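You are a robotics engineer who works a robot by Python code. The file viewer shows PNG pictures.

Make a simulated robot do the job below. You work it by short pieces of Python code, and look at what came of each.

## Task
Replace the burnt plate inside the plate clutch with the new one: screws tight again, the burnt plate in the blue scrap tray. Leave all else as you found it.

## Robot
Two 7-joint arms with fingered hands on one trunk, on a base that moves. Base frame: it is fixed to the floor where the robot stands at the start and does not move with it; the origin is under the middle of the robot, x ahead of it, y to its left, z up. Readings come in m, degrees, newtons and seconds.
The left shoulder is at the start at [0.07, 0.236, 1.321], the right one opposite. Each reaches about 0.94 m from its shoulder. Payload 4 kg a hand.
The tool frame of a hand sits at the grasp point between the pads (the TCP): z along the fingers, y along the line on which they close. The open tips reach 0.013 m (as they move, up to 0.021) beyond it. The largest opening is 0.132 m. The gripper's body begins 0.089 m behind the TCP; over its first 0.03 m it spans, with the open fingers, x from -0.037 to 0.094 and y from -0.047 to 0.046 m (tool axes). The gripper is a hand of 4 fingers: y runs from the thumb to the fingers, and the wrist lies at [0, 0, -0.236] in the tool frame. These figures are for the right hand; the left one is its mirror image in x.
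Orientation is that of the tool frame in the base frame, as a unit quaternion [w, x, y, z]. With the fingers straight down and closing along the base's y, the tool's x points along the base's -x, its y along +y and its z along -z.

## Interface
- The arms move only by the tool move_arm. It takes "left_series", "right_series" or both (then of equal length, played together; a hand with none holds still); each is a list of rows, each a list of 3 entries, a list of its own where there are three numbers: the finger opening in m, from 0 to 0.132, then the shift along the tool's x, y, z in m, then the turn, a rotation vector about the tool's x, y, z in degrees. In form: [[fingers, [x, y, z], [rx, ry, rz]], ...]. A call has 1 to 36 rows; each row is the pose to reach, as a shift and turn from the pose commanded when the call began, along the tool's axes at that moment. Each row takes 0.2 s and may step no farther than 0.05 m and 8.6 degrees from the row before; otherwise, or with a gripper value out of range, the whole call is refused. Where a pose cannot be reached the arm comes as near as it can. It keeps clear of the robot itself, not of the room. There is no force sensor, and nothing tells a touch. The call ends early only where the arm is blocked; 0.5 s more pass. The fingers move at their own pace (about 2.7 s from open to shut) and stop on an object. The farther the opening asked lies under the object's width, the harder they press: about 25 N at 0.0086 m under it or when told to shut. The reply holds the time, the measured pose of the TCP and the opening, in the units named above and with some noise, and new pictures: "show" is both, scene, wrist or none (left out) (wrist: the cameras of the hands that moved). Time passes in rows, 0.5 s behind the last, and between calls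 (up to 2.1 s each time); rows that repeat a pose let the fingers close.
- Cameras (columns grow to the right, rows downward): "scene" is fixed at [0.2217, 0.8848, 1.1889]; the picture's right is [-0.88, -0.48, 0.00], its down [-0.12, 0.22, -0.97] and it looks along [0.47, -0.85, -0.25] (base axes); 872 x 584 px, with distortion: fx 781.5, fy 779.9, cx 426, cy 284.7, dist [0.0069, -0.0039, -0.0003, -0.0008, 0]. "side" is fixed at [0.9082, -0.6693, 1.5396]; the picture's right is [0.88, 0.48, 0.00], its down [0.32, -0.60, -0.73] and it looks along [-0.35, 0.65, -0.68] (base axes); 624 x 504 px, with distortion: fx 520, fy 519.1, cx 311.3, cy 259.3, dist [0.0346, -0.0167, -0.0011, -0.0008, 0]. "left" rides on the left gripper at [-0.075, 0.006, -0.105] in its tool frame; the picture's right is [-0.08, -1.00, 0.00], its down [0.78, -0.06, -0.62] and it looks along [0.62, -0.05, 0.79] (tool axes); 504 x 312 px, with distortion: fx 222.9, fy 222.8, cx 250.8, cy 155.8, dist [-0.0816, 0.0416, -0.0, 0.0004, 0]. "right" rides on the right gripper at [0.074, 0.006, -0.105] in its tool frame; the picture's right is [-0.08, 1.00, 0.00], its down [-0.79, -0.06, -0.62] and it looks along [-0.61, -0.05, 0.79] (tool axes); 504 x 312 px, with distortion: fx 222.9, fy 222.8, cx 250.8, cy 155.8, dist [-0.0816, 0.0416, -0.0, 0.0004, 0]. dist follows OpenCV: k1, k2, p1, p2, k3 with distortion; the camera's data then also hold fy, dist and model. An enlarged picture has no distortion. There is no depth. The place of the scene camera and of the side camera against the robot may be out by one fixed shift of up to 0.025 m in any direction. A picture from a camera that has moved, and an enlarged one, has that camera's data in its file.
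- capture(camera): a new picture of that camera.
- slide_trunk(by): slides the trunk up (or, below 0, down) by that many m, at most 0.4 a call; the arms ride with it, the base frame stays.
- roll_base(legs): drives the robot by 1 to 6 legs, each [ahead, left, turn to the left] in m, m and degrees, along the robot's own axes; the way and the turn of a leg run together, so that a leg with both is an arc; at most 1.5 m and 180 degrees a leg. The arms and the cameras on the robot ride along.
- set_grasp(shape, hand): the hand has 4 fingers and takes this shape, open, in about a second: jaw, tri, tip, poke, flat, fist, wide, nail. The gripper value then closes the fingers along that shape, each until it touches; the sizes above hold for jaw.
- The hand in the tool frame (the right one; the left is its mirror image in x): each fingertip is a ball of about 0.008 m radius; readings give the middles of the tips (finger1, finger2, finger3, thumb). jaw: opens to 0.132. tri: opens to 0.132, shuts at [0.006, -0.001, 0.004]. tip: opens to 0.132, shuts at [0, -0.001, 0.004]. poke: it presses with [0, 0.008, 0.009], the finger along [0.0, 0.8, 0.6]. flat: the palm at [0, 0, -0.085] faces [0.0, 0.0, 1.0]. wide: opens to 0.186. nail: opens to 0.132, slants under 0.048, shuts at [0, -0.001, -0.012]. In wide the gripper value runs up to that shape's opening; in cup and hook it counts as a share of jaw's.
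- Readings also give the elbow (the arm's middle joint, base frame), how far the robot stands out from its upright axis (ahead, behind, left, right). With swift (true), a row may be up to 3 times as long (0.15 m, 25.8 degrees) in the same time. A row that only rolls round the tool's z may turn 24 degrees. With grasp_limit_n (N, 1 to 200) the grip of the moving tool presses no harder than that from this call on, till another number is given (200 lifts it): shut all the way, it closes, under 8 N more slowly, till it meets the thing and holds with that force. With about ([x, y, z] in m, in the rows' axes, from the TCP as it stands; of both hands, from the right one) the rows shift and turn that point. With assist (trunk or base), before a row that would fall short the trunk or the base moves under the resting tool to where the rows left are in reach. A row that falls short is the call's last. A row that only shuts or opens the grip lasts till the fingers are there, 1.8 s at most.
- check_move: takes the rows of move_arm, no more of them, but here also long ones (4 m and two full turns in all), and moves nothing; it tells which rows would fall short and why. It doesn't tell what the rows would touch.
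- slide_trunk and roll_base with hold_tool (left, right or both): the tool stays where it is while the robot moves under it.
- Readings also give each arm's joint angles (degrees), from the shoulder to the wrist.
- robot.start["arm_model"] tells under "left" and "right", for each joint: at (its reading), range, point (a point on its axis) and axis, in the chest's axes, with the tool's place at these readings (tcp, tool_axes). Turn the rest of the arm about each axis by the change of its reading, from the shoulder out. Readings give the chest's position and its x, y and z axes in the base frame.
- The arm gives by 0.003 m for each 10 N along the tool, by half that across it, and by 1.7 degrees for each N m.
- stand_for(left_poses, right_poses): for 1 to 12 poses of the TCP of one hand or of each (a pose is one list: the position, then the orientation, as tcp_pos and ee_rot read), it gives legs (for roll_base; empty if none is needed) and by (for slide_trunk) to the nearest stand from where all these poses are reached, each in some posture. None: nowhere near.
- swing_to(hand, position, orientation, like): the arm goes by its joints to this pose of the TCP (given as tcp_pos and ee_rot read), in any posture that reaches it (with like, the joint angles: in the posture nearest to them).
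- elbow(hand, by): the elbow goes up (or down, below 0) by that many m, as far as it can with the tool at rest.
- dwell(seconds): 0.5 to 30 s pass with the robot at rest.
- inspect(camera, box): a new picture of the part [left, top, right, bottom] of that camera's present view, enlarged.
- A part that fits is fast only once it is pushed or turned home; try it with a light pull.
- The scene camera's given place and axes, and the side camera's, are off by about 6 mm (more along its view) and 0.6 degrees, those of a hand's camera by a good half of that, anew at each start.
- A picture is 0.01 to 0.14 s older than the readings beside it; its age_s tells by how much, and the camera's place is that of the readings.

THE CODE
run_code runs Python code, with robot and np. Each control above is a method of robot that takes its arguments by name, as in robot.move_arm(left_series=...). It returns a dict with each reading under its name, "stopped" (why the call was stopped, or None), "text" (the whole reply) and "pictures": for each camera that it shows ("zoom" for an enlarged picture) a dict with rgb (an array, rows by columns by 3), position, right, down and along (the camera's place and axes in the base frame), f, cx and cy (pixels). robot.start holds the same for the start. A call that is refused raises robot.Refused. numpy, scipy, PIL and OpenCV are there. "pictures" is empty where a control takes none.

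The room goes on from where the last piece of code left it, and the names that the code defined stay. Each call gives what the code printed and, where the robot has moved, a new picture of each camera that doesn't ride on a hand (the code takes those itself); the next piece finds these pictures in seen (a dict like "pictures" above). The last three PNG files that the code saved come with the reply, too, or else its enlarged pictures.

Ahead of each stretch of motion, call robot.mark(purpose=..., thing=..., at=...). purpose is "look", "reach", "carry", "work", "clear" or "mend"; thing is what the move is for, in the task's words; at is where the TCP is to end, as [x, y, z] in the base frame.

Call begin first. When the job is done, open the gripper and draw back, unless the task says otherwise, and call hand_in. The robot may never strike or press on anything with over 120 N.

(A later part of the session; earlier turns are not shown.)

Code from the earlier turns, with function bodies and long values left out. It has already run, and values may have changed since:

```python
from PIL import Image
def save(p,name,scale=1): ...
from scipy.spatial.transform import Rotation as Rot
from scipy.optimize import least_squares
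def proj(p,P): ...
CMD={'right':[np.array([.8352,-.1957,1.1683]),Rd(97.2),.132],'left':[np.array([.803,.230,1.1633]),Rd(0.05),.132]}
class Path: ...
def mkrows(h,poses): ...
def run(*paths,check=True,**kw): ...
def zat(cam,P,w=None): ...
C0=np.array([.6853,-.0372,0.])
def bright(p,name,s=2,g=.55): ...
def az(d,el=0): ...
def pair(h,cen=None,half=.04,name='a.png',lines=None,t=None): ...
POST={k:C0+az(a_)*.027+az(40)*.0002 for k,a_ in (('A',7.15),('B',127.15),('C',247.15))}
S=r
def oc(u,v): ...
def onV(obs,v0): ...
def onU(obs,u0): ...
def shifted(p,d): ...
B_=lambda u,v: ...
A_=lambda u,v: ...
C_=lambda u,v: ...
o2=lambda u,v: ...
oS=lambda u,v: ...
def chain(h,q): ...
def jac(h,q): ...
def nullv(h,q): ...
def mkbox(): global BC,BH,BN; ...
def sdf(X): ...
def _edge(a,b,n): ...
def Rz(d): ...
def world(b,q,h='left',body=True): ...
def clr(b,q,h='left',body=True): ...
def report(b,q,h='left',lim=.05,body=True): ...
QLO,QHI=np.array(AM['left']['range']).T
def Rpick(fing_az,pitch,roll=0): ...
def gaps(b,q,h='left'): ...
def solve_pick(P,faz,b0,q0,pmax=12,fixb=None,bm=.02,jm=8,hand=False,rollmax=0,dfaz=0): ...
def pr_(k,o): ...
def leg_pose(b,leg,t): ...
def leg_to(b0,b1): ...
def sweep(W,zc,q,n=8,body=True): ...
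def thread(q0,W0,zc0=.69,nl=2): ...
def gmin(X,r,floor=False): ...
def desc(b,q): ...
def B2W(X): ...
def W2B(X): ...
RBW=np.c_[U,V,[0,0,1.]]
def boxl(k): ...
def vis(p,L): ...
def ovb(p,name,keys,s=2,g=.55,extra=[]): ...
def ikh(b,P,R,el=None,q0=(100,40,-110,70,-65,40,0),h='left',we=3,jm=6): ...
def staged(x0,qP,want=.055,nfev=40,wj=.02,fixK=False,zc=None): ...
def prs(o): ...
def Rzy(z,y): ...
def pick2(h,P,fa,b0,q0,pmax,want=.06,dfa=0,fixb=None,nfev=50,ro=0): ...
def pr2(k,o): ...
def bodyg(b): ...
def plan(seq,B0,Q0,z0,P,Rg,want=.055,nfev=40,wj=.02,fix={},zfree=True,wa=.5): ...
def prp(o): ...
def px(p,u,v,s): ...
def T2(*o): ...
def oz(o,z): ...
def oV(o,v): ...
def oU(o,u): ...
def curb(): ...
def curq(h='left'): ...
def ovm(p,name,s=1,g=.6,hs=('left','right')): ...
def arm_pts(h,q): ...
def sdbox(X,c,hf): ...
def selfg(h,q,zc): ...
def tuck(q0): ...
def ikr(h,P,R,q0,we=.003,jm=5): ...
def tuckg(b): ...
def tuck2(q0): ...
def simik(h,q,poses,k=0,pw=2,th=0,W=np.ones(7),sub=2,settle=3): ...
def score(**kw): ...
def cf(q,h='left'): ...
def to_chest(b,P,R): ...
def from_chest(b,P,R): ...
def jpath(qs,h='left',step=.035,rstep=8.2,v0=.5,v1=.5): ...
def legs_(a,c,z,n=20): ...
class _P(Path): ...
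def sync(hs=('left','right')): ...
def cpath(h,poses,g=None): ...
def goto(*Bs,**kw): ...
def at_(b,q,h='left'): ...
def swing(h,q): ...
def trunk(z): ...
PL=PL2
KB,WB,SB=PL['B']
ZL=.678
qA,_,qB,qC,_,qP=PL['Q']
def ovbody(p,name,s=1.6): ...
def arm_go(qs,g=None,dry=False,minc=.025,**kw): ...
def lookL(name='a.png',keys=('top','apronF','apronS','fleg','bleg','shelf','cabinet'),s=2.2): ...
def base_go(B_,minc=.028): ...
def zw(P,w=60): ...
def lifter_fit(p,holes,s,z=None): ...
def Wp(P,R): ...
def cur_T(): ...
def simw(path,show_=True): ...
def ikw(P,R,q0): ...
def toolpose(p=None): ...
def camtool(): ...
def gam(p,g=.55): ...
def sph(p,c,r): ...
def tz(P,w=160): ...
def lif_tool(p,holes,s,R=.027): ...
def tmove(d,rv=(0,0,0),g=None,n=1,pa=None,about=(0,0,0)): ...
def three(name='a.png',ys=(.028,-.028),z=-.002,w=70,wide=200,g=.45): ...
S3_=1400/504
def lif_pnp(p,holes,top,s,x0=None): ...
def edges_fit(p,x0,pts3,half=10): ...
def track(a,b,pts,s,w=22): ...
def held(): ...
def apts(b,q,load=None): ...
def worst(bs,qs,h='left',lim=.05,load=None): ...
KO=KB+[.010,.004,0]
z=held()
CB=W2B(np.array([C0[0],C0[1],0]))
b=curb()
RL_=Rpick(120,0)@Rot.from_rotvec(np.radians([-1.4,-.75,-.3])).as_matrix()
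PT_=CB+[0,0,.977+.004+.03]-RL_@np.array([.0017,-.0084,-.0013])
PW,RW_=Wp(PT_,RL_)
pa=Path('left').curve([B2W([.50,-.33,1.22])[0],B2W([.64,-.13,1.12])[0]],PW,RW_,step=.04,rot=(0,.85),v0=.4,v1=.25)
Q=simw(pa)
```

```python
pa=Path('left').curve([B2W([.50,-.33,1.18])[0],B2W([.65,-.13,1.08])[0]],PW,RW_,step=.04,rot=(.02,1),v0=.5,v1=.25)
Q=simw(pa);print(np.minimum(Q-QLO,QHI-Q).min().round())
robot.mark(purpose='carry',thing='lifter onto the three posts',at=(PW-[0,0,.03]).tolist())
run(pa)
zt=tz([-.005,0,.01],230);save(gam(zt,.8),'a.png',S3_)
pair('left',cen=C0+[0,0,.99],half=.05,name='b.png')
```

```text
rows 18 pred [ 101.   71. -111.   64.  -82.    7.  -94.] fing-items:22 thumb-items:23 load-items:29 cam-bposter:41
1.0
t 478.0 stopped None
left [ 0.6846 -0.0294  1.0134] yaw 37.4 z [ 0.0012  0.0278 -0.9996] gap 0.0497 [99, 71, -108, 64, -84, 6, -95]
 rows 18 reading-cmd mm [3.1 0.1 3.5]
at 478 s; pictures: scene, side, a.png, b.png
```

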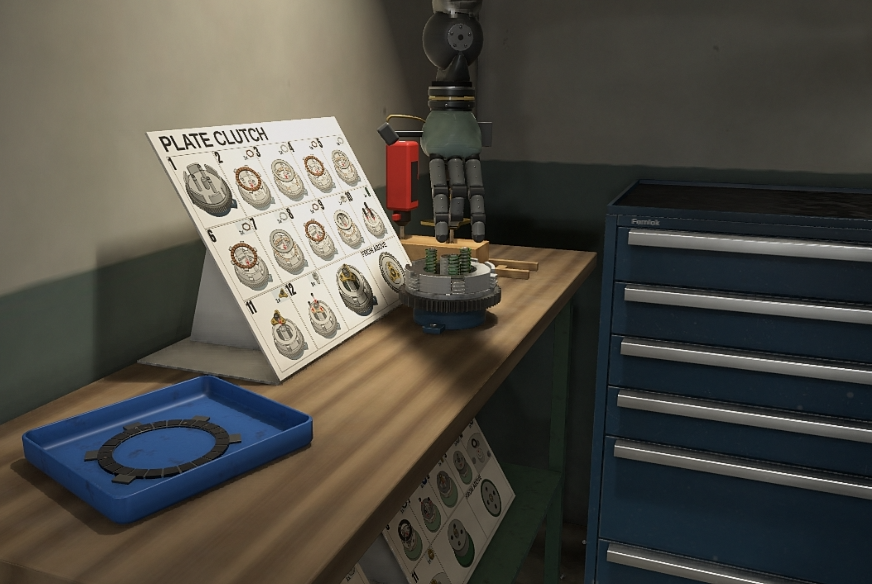

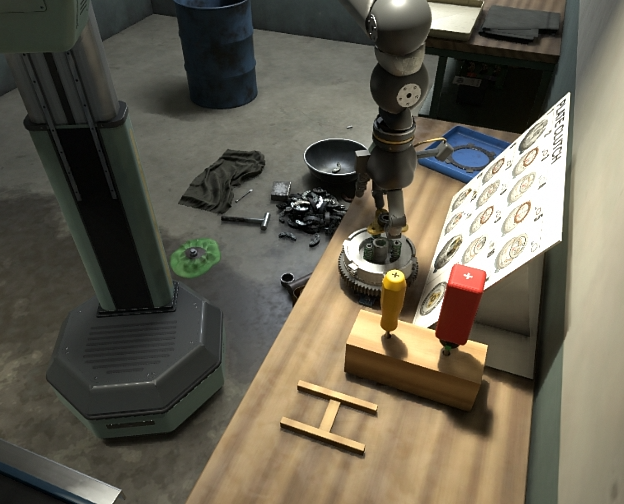

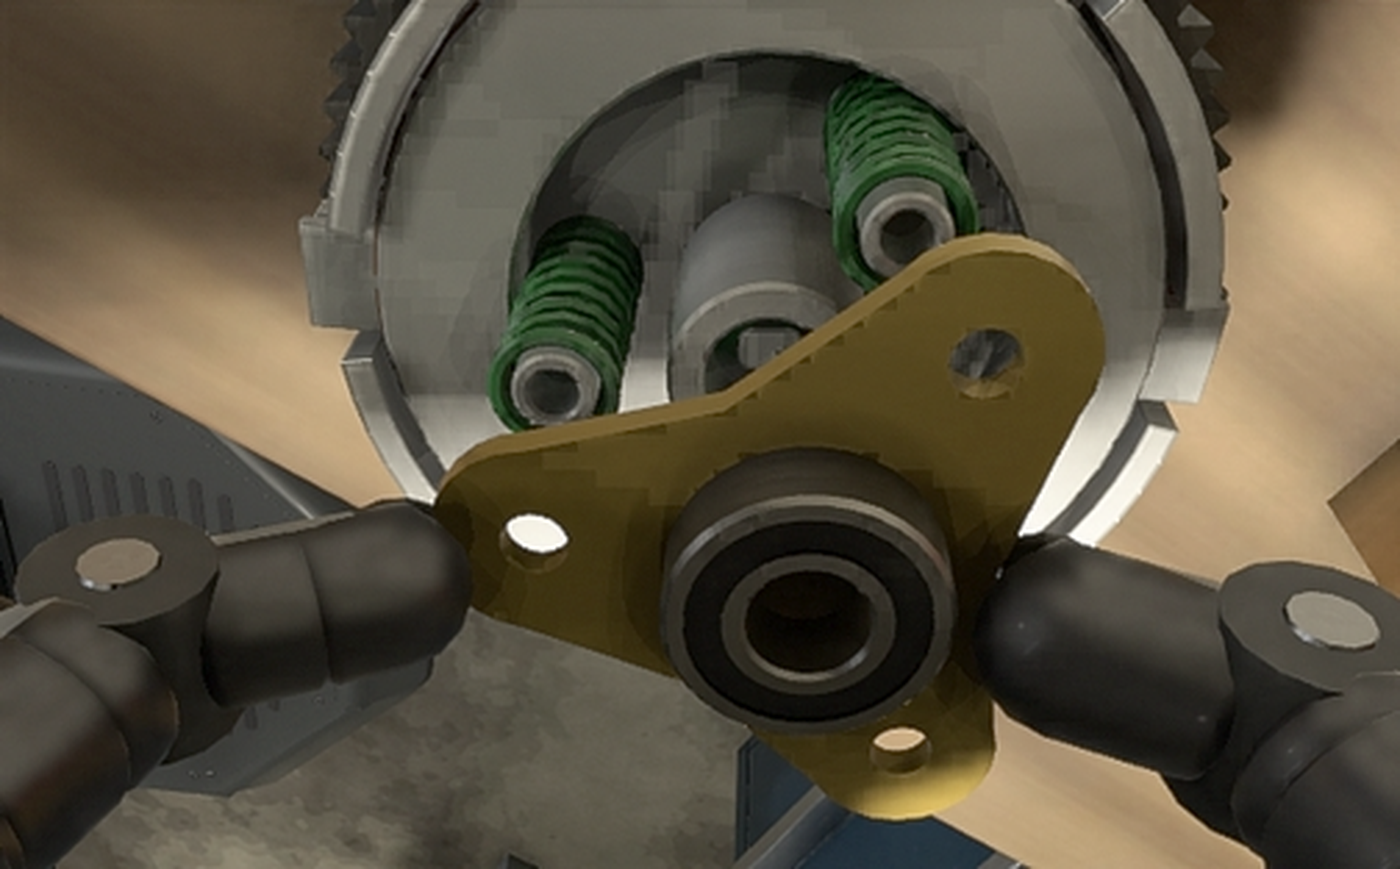

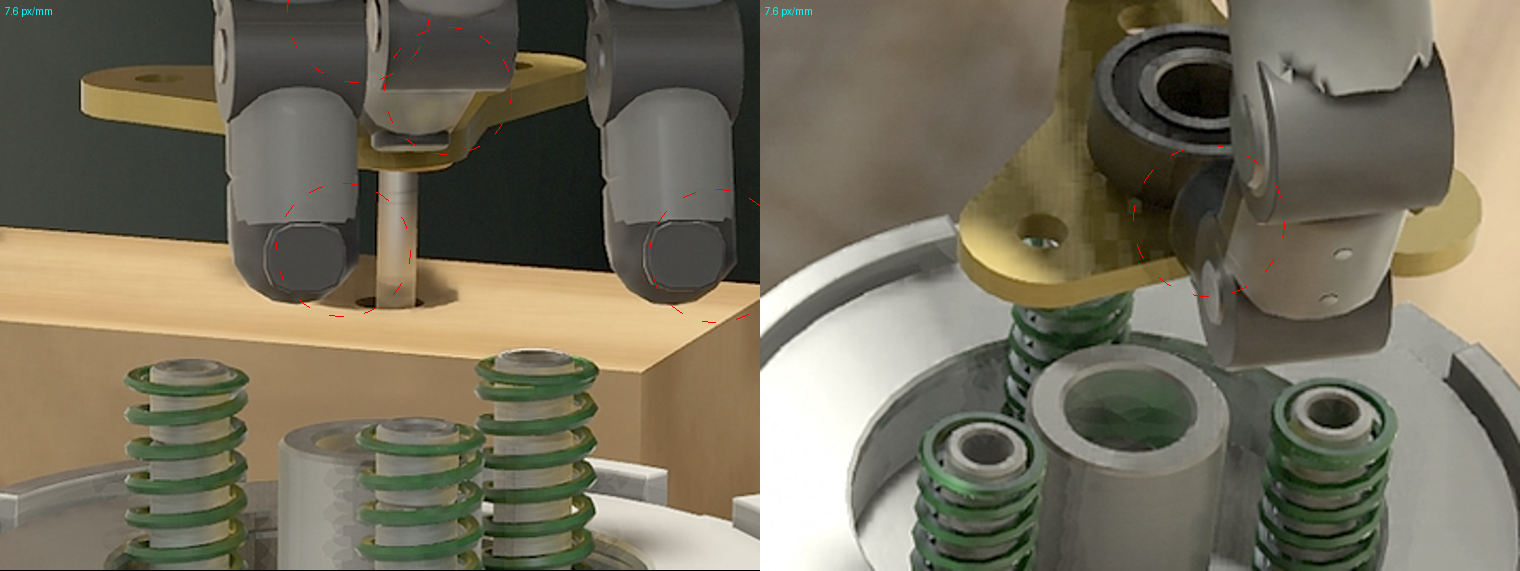

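```python
zs=zat('side',C0+[0,0,.995],70);zc_=zat('scene',C0+[0,0,.995],90)
bright(zs,'a.png',2.2,.8);bright(zc_,'b.png',1.6,.8)
```

```text
at 478 s; pictures: a.png, b.png
```

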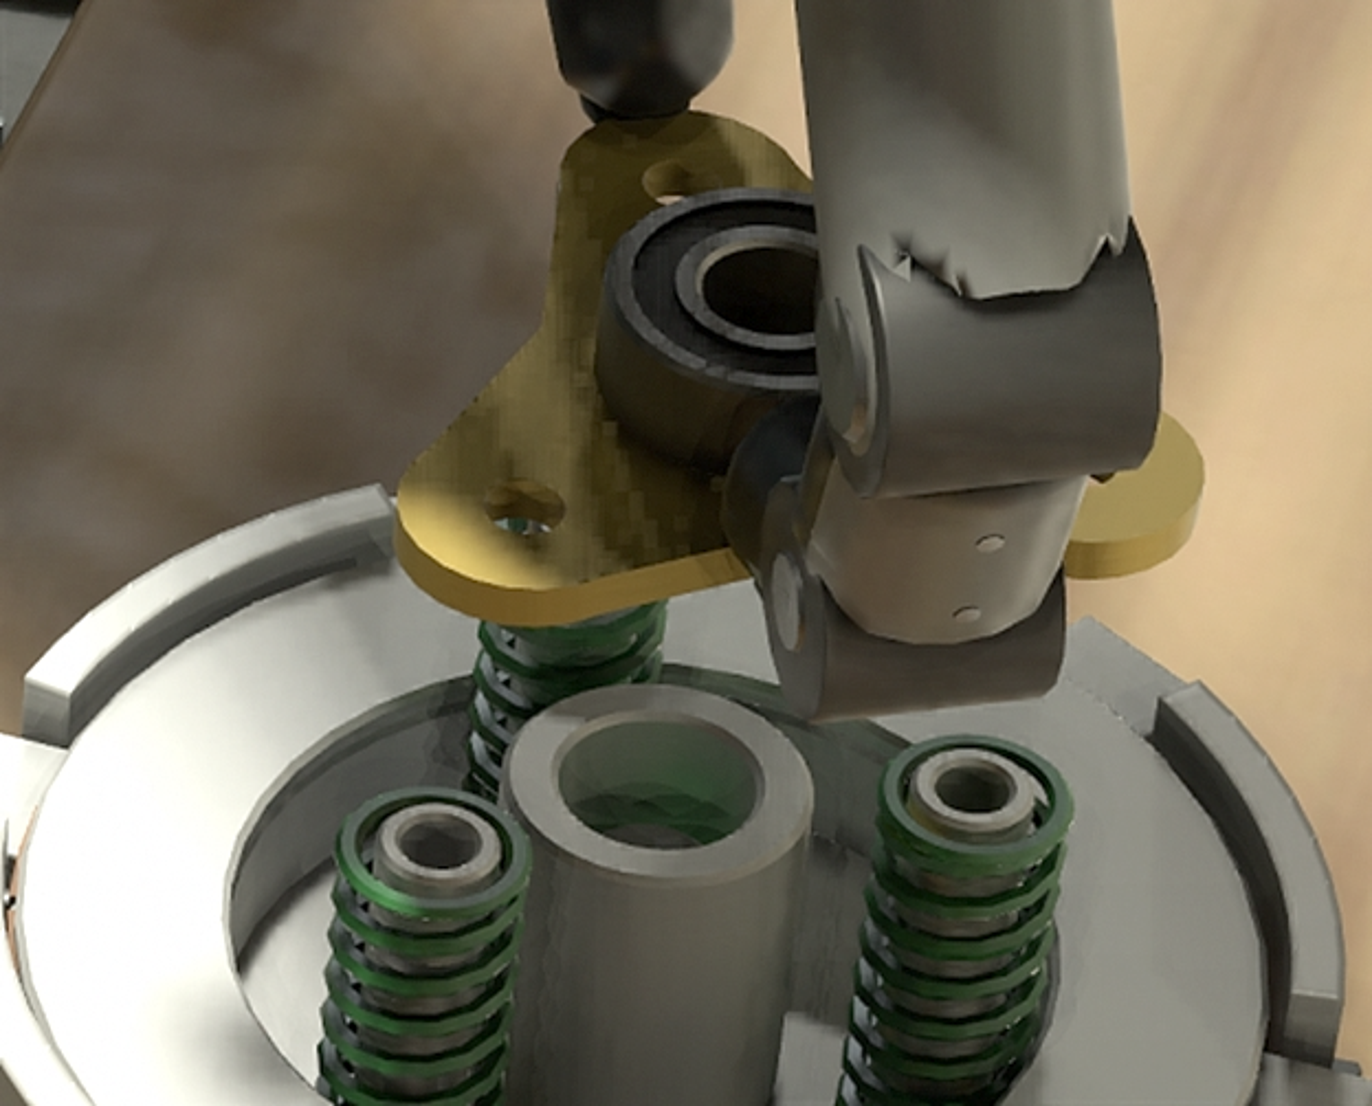

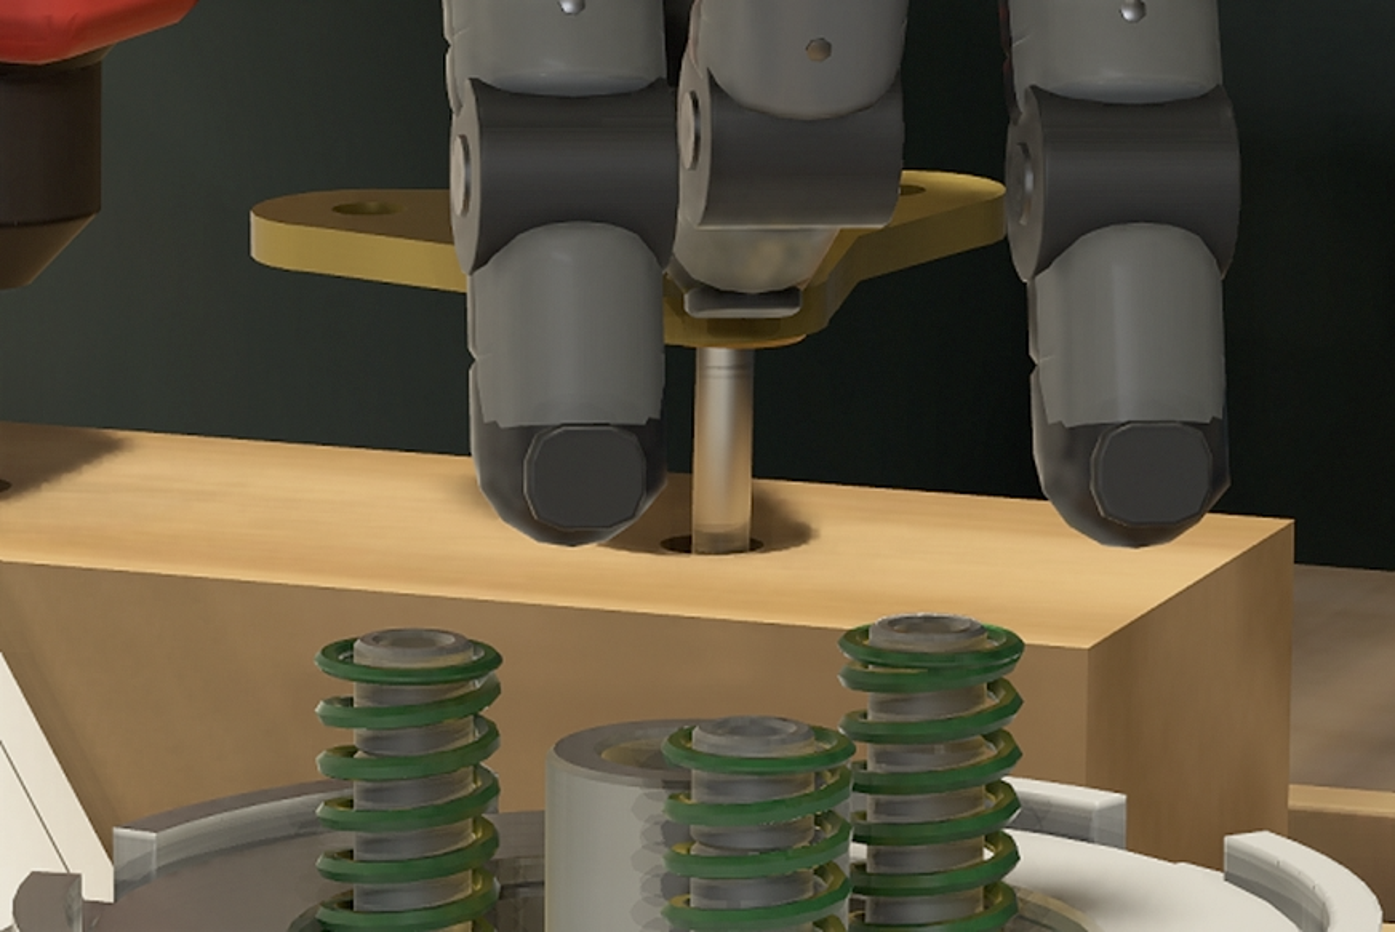

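```python
LM=dict(B=[0,.027,0],A=[-.02338,-.0135,0],C=[.02338,-.0135,0],T=[0,0,-.0095])
PT3={k:np.r_[POST[k][:2],.977] for k in 'ABC'}
RL0=RBW@Rpick(120,0)
def bundle(fixed,wr,verbose=True):
    "fixed: [(pic,scale,{lifter obs},{post obs})]; wr: (pic in tool frame,scale,{..},{..})"
    def un(x): return C0*[1,1,0]+[0,0,.981]+x[:3],Rot.from_rotvec(x[3:6]).as_matrix()@RL0,CMD['left'][0]+x[6:9],Rot.from_rotvec(x[9:12]).as_matrix()@CMD['left'][1]
    def f(x):
        Lp,Lr,Tp,Tr=un(x);e=[]
        for i,(p,s,lo,po) in enumerate(fixed):
            k_=p['f']/np.linalg.norm(Lp-p['position'])/1000;o=x[12+2*i:14+2*i]
            for k,uv_ in lo.items(): e+=list((proj(p,Lp+Lr@LM[k])[0]-((np.array(uv_)+.5)/s-.5))/k_+o)
            for k,uv_ in po.items(): e+=list((proj(p,PT3[k])[0]-((np.array(uv_)+.5)/s-.5))/k_+o)
            e+=list(o*.1)
        p,s,lo,po=wr;k_=p['f']/.135/1000
        for k,uv_ in lo.items(): e+=list((proj(p,Tr.T@(Lp+Lr@LM[k]-Tp))[0]-((np.array(uv_)+.5)/s-.5))/k_)
        for k,uv_ in po.items(): e+=list((proj(p,Tr.T@(PT3[k]-Tp))[0]-((np.array(uv_)+.5)/s-.5))/k_)
        return np.r_[e,x[6:9]*1000*.01,np.degrees(x[9:12])*.05]
    r=least_squares(f,np.r_[0,0,.02,np.zeros(9+2*len(fixed))],x_scale=[.001]*3+[.02]*3+[.001]*3+[.02]*3+[1]*(2*len(fixed)))
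    print('lifter off mm',(r.x[:3]*1000).round(2),'rot',np.degrees(r.x[3:6]).round(2),'| tool',(r.x[6:9]*1000).round(1),np.degrees(r.x[9:12]).round(2),'cam',r.x[12:].round(2),'res',np.abs(r.fun).max().round(2));return r.x,un(r.x)
x,(Lp,Lr,Tp,Tr)=bundle([(zs,2.2,dict(C=(525,506),B=(682,181),T=(768,287)),dict(C=(441,844),A=(974,786))),(zc_,1.6,dict(A=(366,207),C=(893,188)),dict(A=(413,639),B=(753,728),C=(927,625)))],
  (zt,S3_,dict(B=(534,540),A=(986,364),C=(900,750),T=(808,622)),dict(B=(550,386),A=(904,233))))
print('in tool',(Tr.T@(Lp-Tp)*1000).round(2),np.degrees(Rot.from_matrix(Tr.T@Lr).as_rotvec()).round(2))
```

```text
lifter off mm [ 4.89 -0.47 34.86] rot [-0.43  0.55 -0.27] | tool [ 4.8 -0.7  6. ] [-0.03  0.08 -0.17] cam [-0.01  0.13  0.11 -0.12] res 0.41
in tool [ 1.49 -8.25 -0.17] [1.43 1.36 0.4 ]
at 478 s; pictures: none, as the robot has not moved
```

```python
def fixmove(x,dz,n=5,rot=True):
    P,R,_=CMD['left'];Q=Rot.from_rotvec(-x[3:6]*rot).as_matrix();c=P+R@np.array([.0015,-.00825,0])
    P1=c+Q@(P-c)-x[:3]+[0,0,dz];return P1,Q@R
P1,R1=fixmove(x,.003)
P0=CMD['left'][0].copy()
run(Path('left').curve([np.r_[P1[:2],P0[2]-.015]],P1,R1,n=6,v0=.6,v1=.3,rot=(0,.6)))
zt=tz([0,-.004,0],190);save(gam(zt,.7),'a.png',S3_)
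zs=zat('side',C0+[0,0,.982],60);zc_=zat('scene',C0+[0,0,.982],80)
bright(zs,'b.png',2.2,.7);bright(zc_,'c.png',1.6,.7)
```

```text
t 480.2 stopped None
left [ 0.6793 -0.0283  0.9805] yaw 37.2 z [ 0.0056  0.0335 -0.9994] gap 0.0497 [100, 71, -117, 66, -76, 8, -91]
 rows 6 reading-cmd mm [2.7 0.7 2.4]
at 480 s; pictures: scene, side, a.png, b.png, c.png
```

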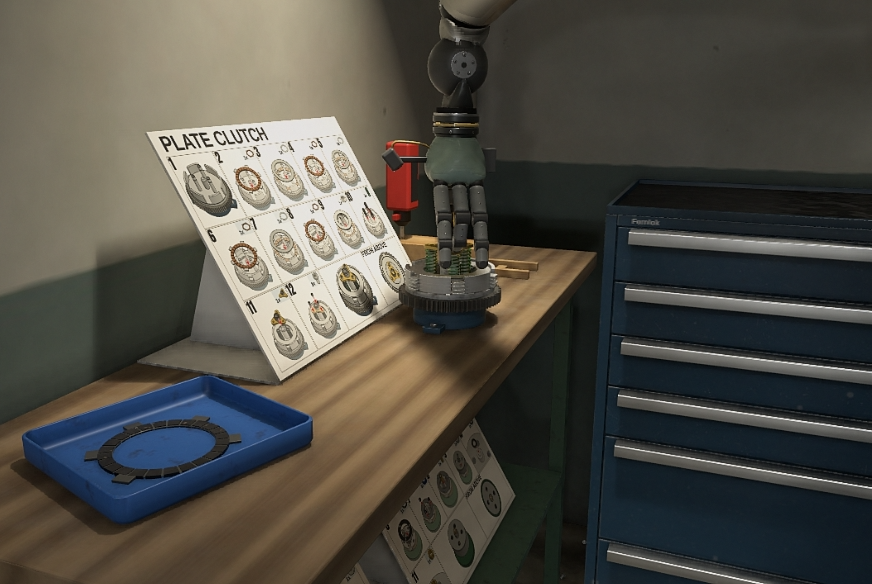

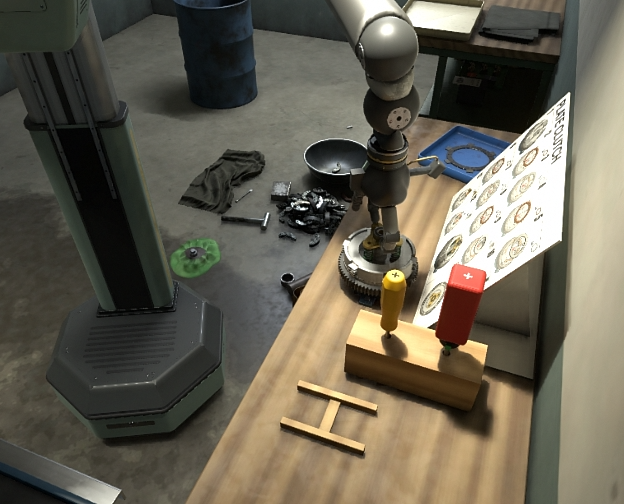

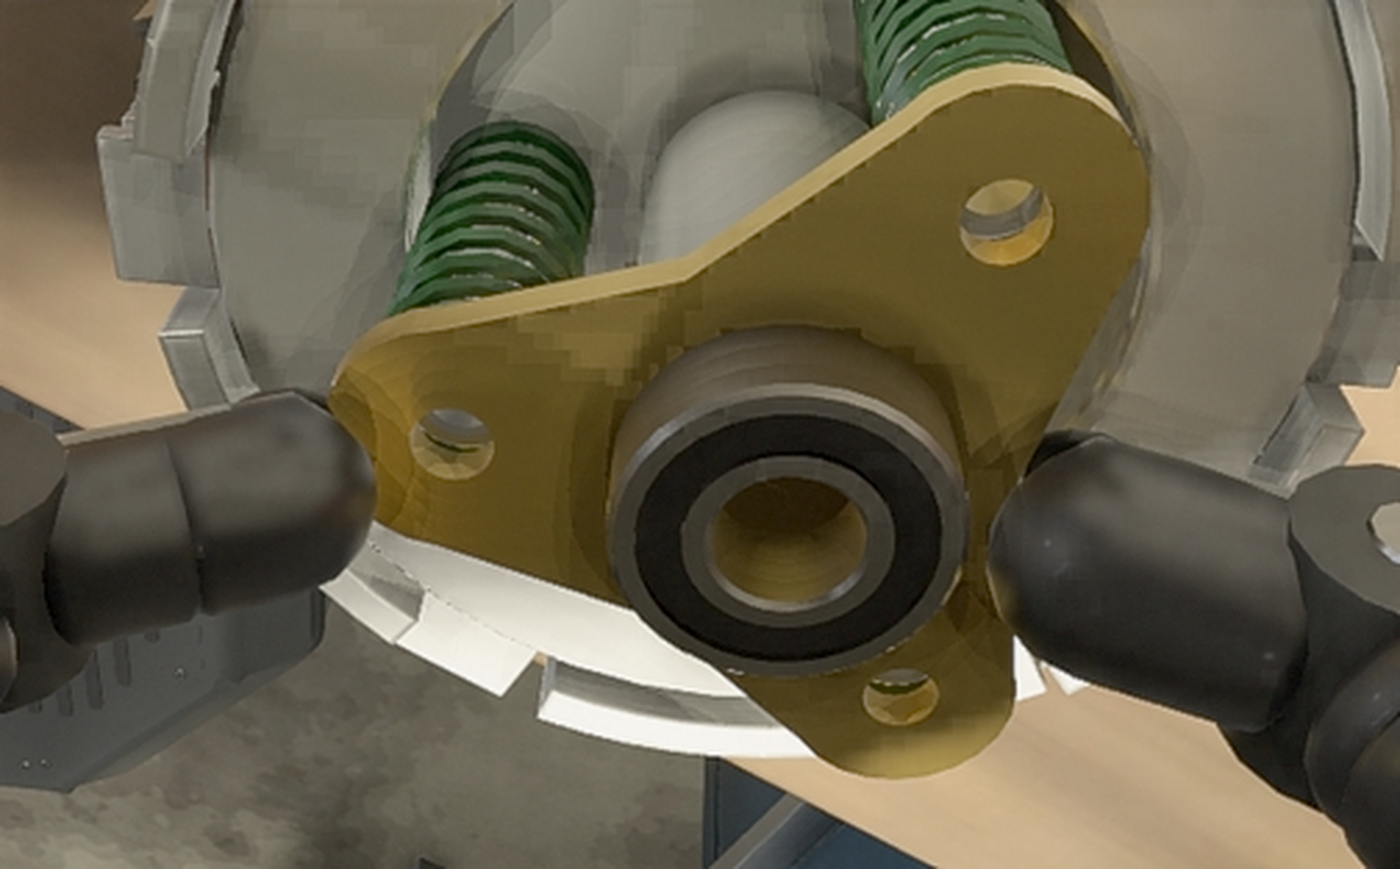

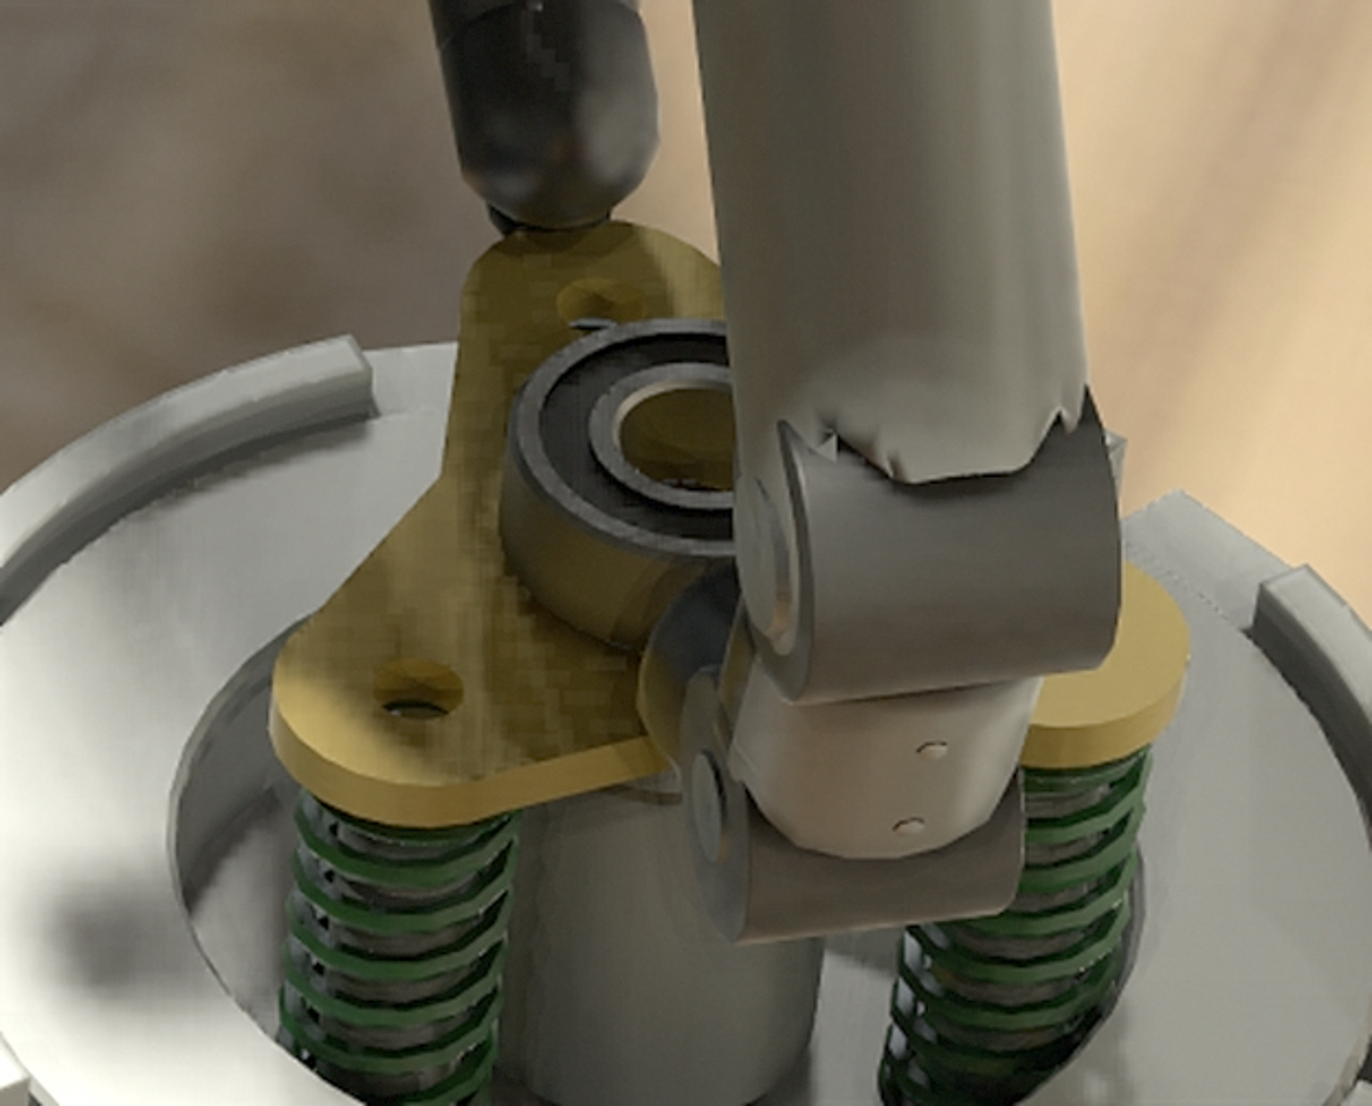

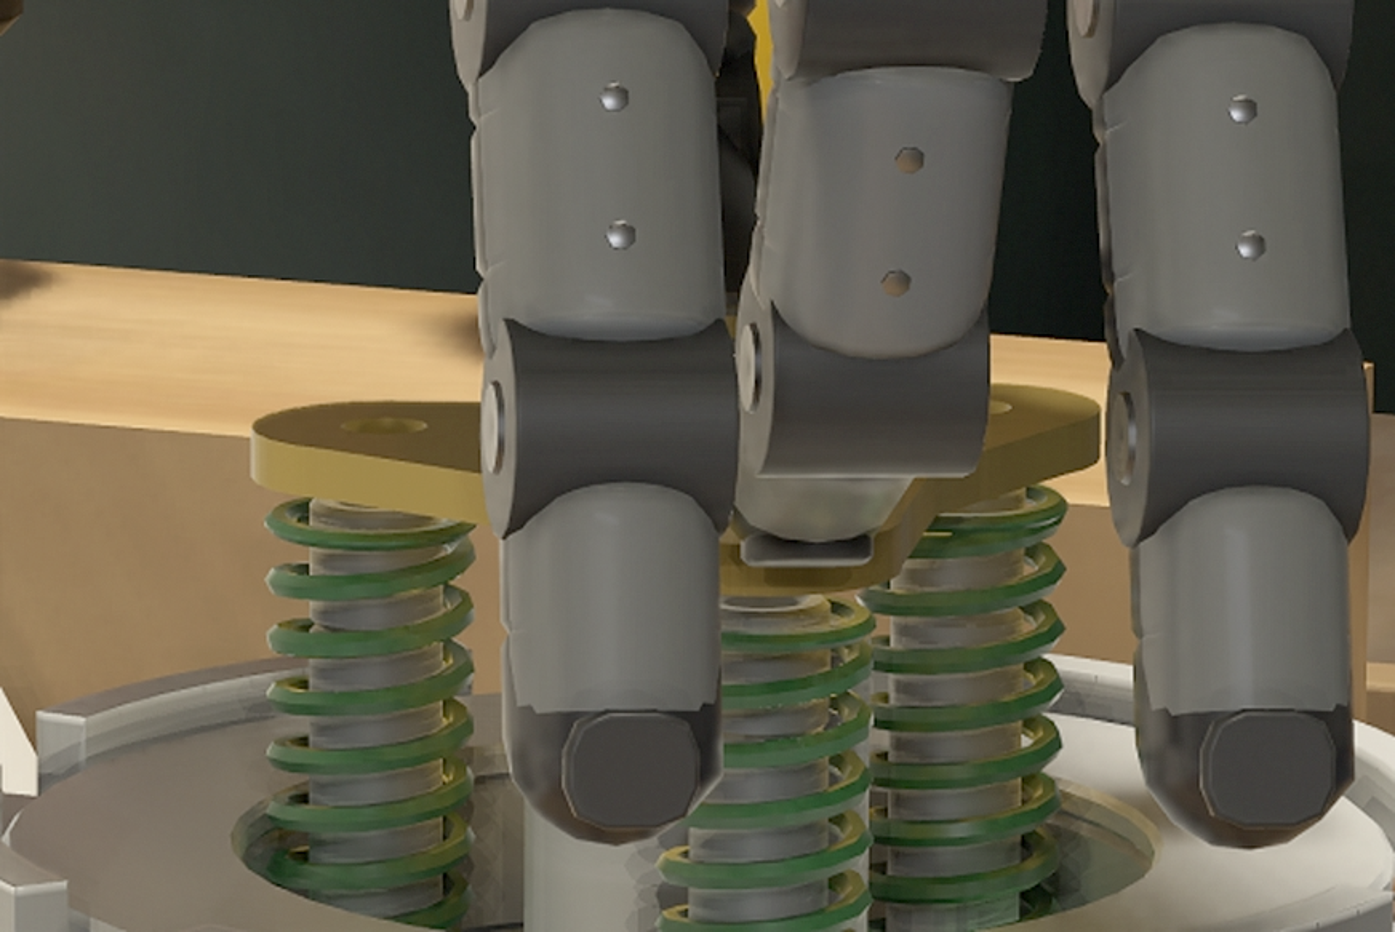

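```python
CO=x[12:].copy()
def pseudo(p,s,o):
    k_=p['f']/np.linalg.norm(C0*[1,1,0]+[0,0,.98]-p['position'])/1000
    return {k:tuple((proj(p,PT3[k])[0]+o*k_+.5)*s-.5) for k in 'ABC'}
x,(Lp,Lr,Tp,Tr)=bundle([(zs,2.2,dict(C=(419,688),B=(600,300),T=(690,434)),pseudo(zs,2.2,CO[:2])),(zc_,1.6,dict(A=(383,425),C=(969,407)),pseudo(zc_,1.6,CO[2:]))],
  (zt,S3_,dict(B=(453,444),A=(1007,222),C=(901,697),T=(787,541)),{}))
print(pseudo(zc_,1.6,CO[2:]))
def holes_view(name='a.png',Lp_=None):
    im=Image.new('RGB',(1500,620));out={}
    for i,(k,P) in enumerate(dict(B=[.0015,.0188,.001],A=[-.022,-.0217,.001],C=[.025,-.0217,.001]).items()):
        z=tz(P,36);out[k]=z;im.paste(Image.fromarray(gam(z,.7)['rgb'][:310,127:377]).resize((500,620),Image.BICUBIC),(500*i,0))
    im.save(name);return out
HV=holes_view()
```

```text
lifter off mm [-0.67  0.09  2.22] rot [ 0.58  0.35 -0.09] | tool [ 4.1 -0.5  5. ] [ 0.91  0.12 -0.52] cam [-0.01  0.13  0.11 -0.13] res 0.5
{'A': (np.float64(373.9886187332858), np.float64(498.33960978178806)), 'B': (np.float64(757.1850194261631), np.float64(599.0108018511743)), 'C': (np.float64(957.0836826614554), np.float64(482.43288866319955))}
at 480 s; pictures: a.png
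```

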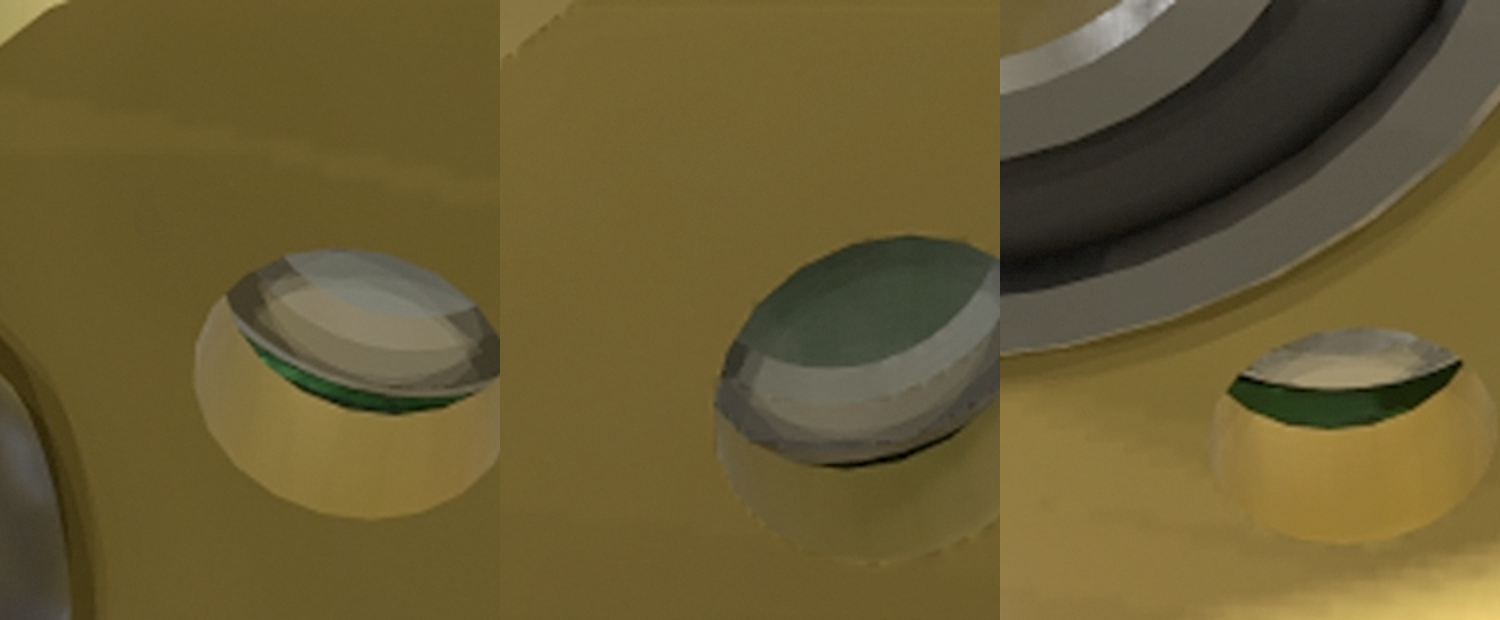

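```python
xx=x.copy();xx[3:6]*=.6
P1,R1=fixmove(xx,-.0001)
run(Path('left').to(P1+[0,0,.001],R1,n=1).to(P1,n=1))
def holes_view(name='a.png',C=None,w=30):
    im=Image.new('RGB',(1500,620));out={}
    for i,(k,P) in enumerate((C or dict(B=[.0025,.0165,.001],A=[-.021,-.024,.001],C=[.026,-.024,.001])).items()):
        z=tz(P,w);out[k]=z;im.paste(Image.fromarray(gam(z,.7)['rgb'][:310,127:377]).resize((500,620),Image.BICUBIC),(500*i,0))
    im.save(name);return out
HV=holes_view()
zs=zat('side',C0+[0,0,.982],60);zc_=zat('scene',C0+[0,0,.982],80)
bright(zs,'b.png',2.2,.7);bright(zc_,'c.png',1.6,.7)
```

```text
t 480.8 stopped None
left [ 0.6798 -0.0315  0.9798] yaw 37.7 z [ 0.0099  0.0266 -0.9996] gap 0.0497 [100, 71, -117, 67, -76, 8, -91]
 rows 2 reading-cmd mm [ 2.5 -2.4  4.1]
at 481 s; pictures: scene, side, a.png, b.png, c.png
```

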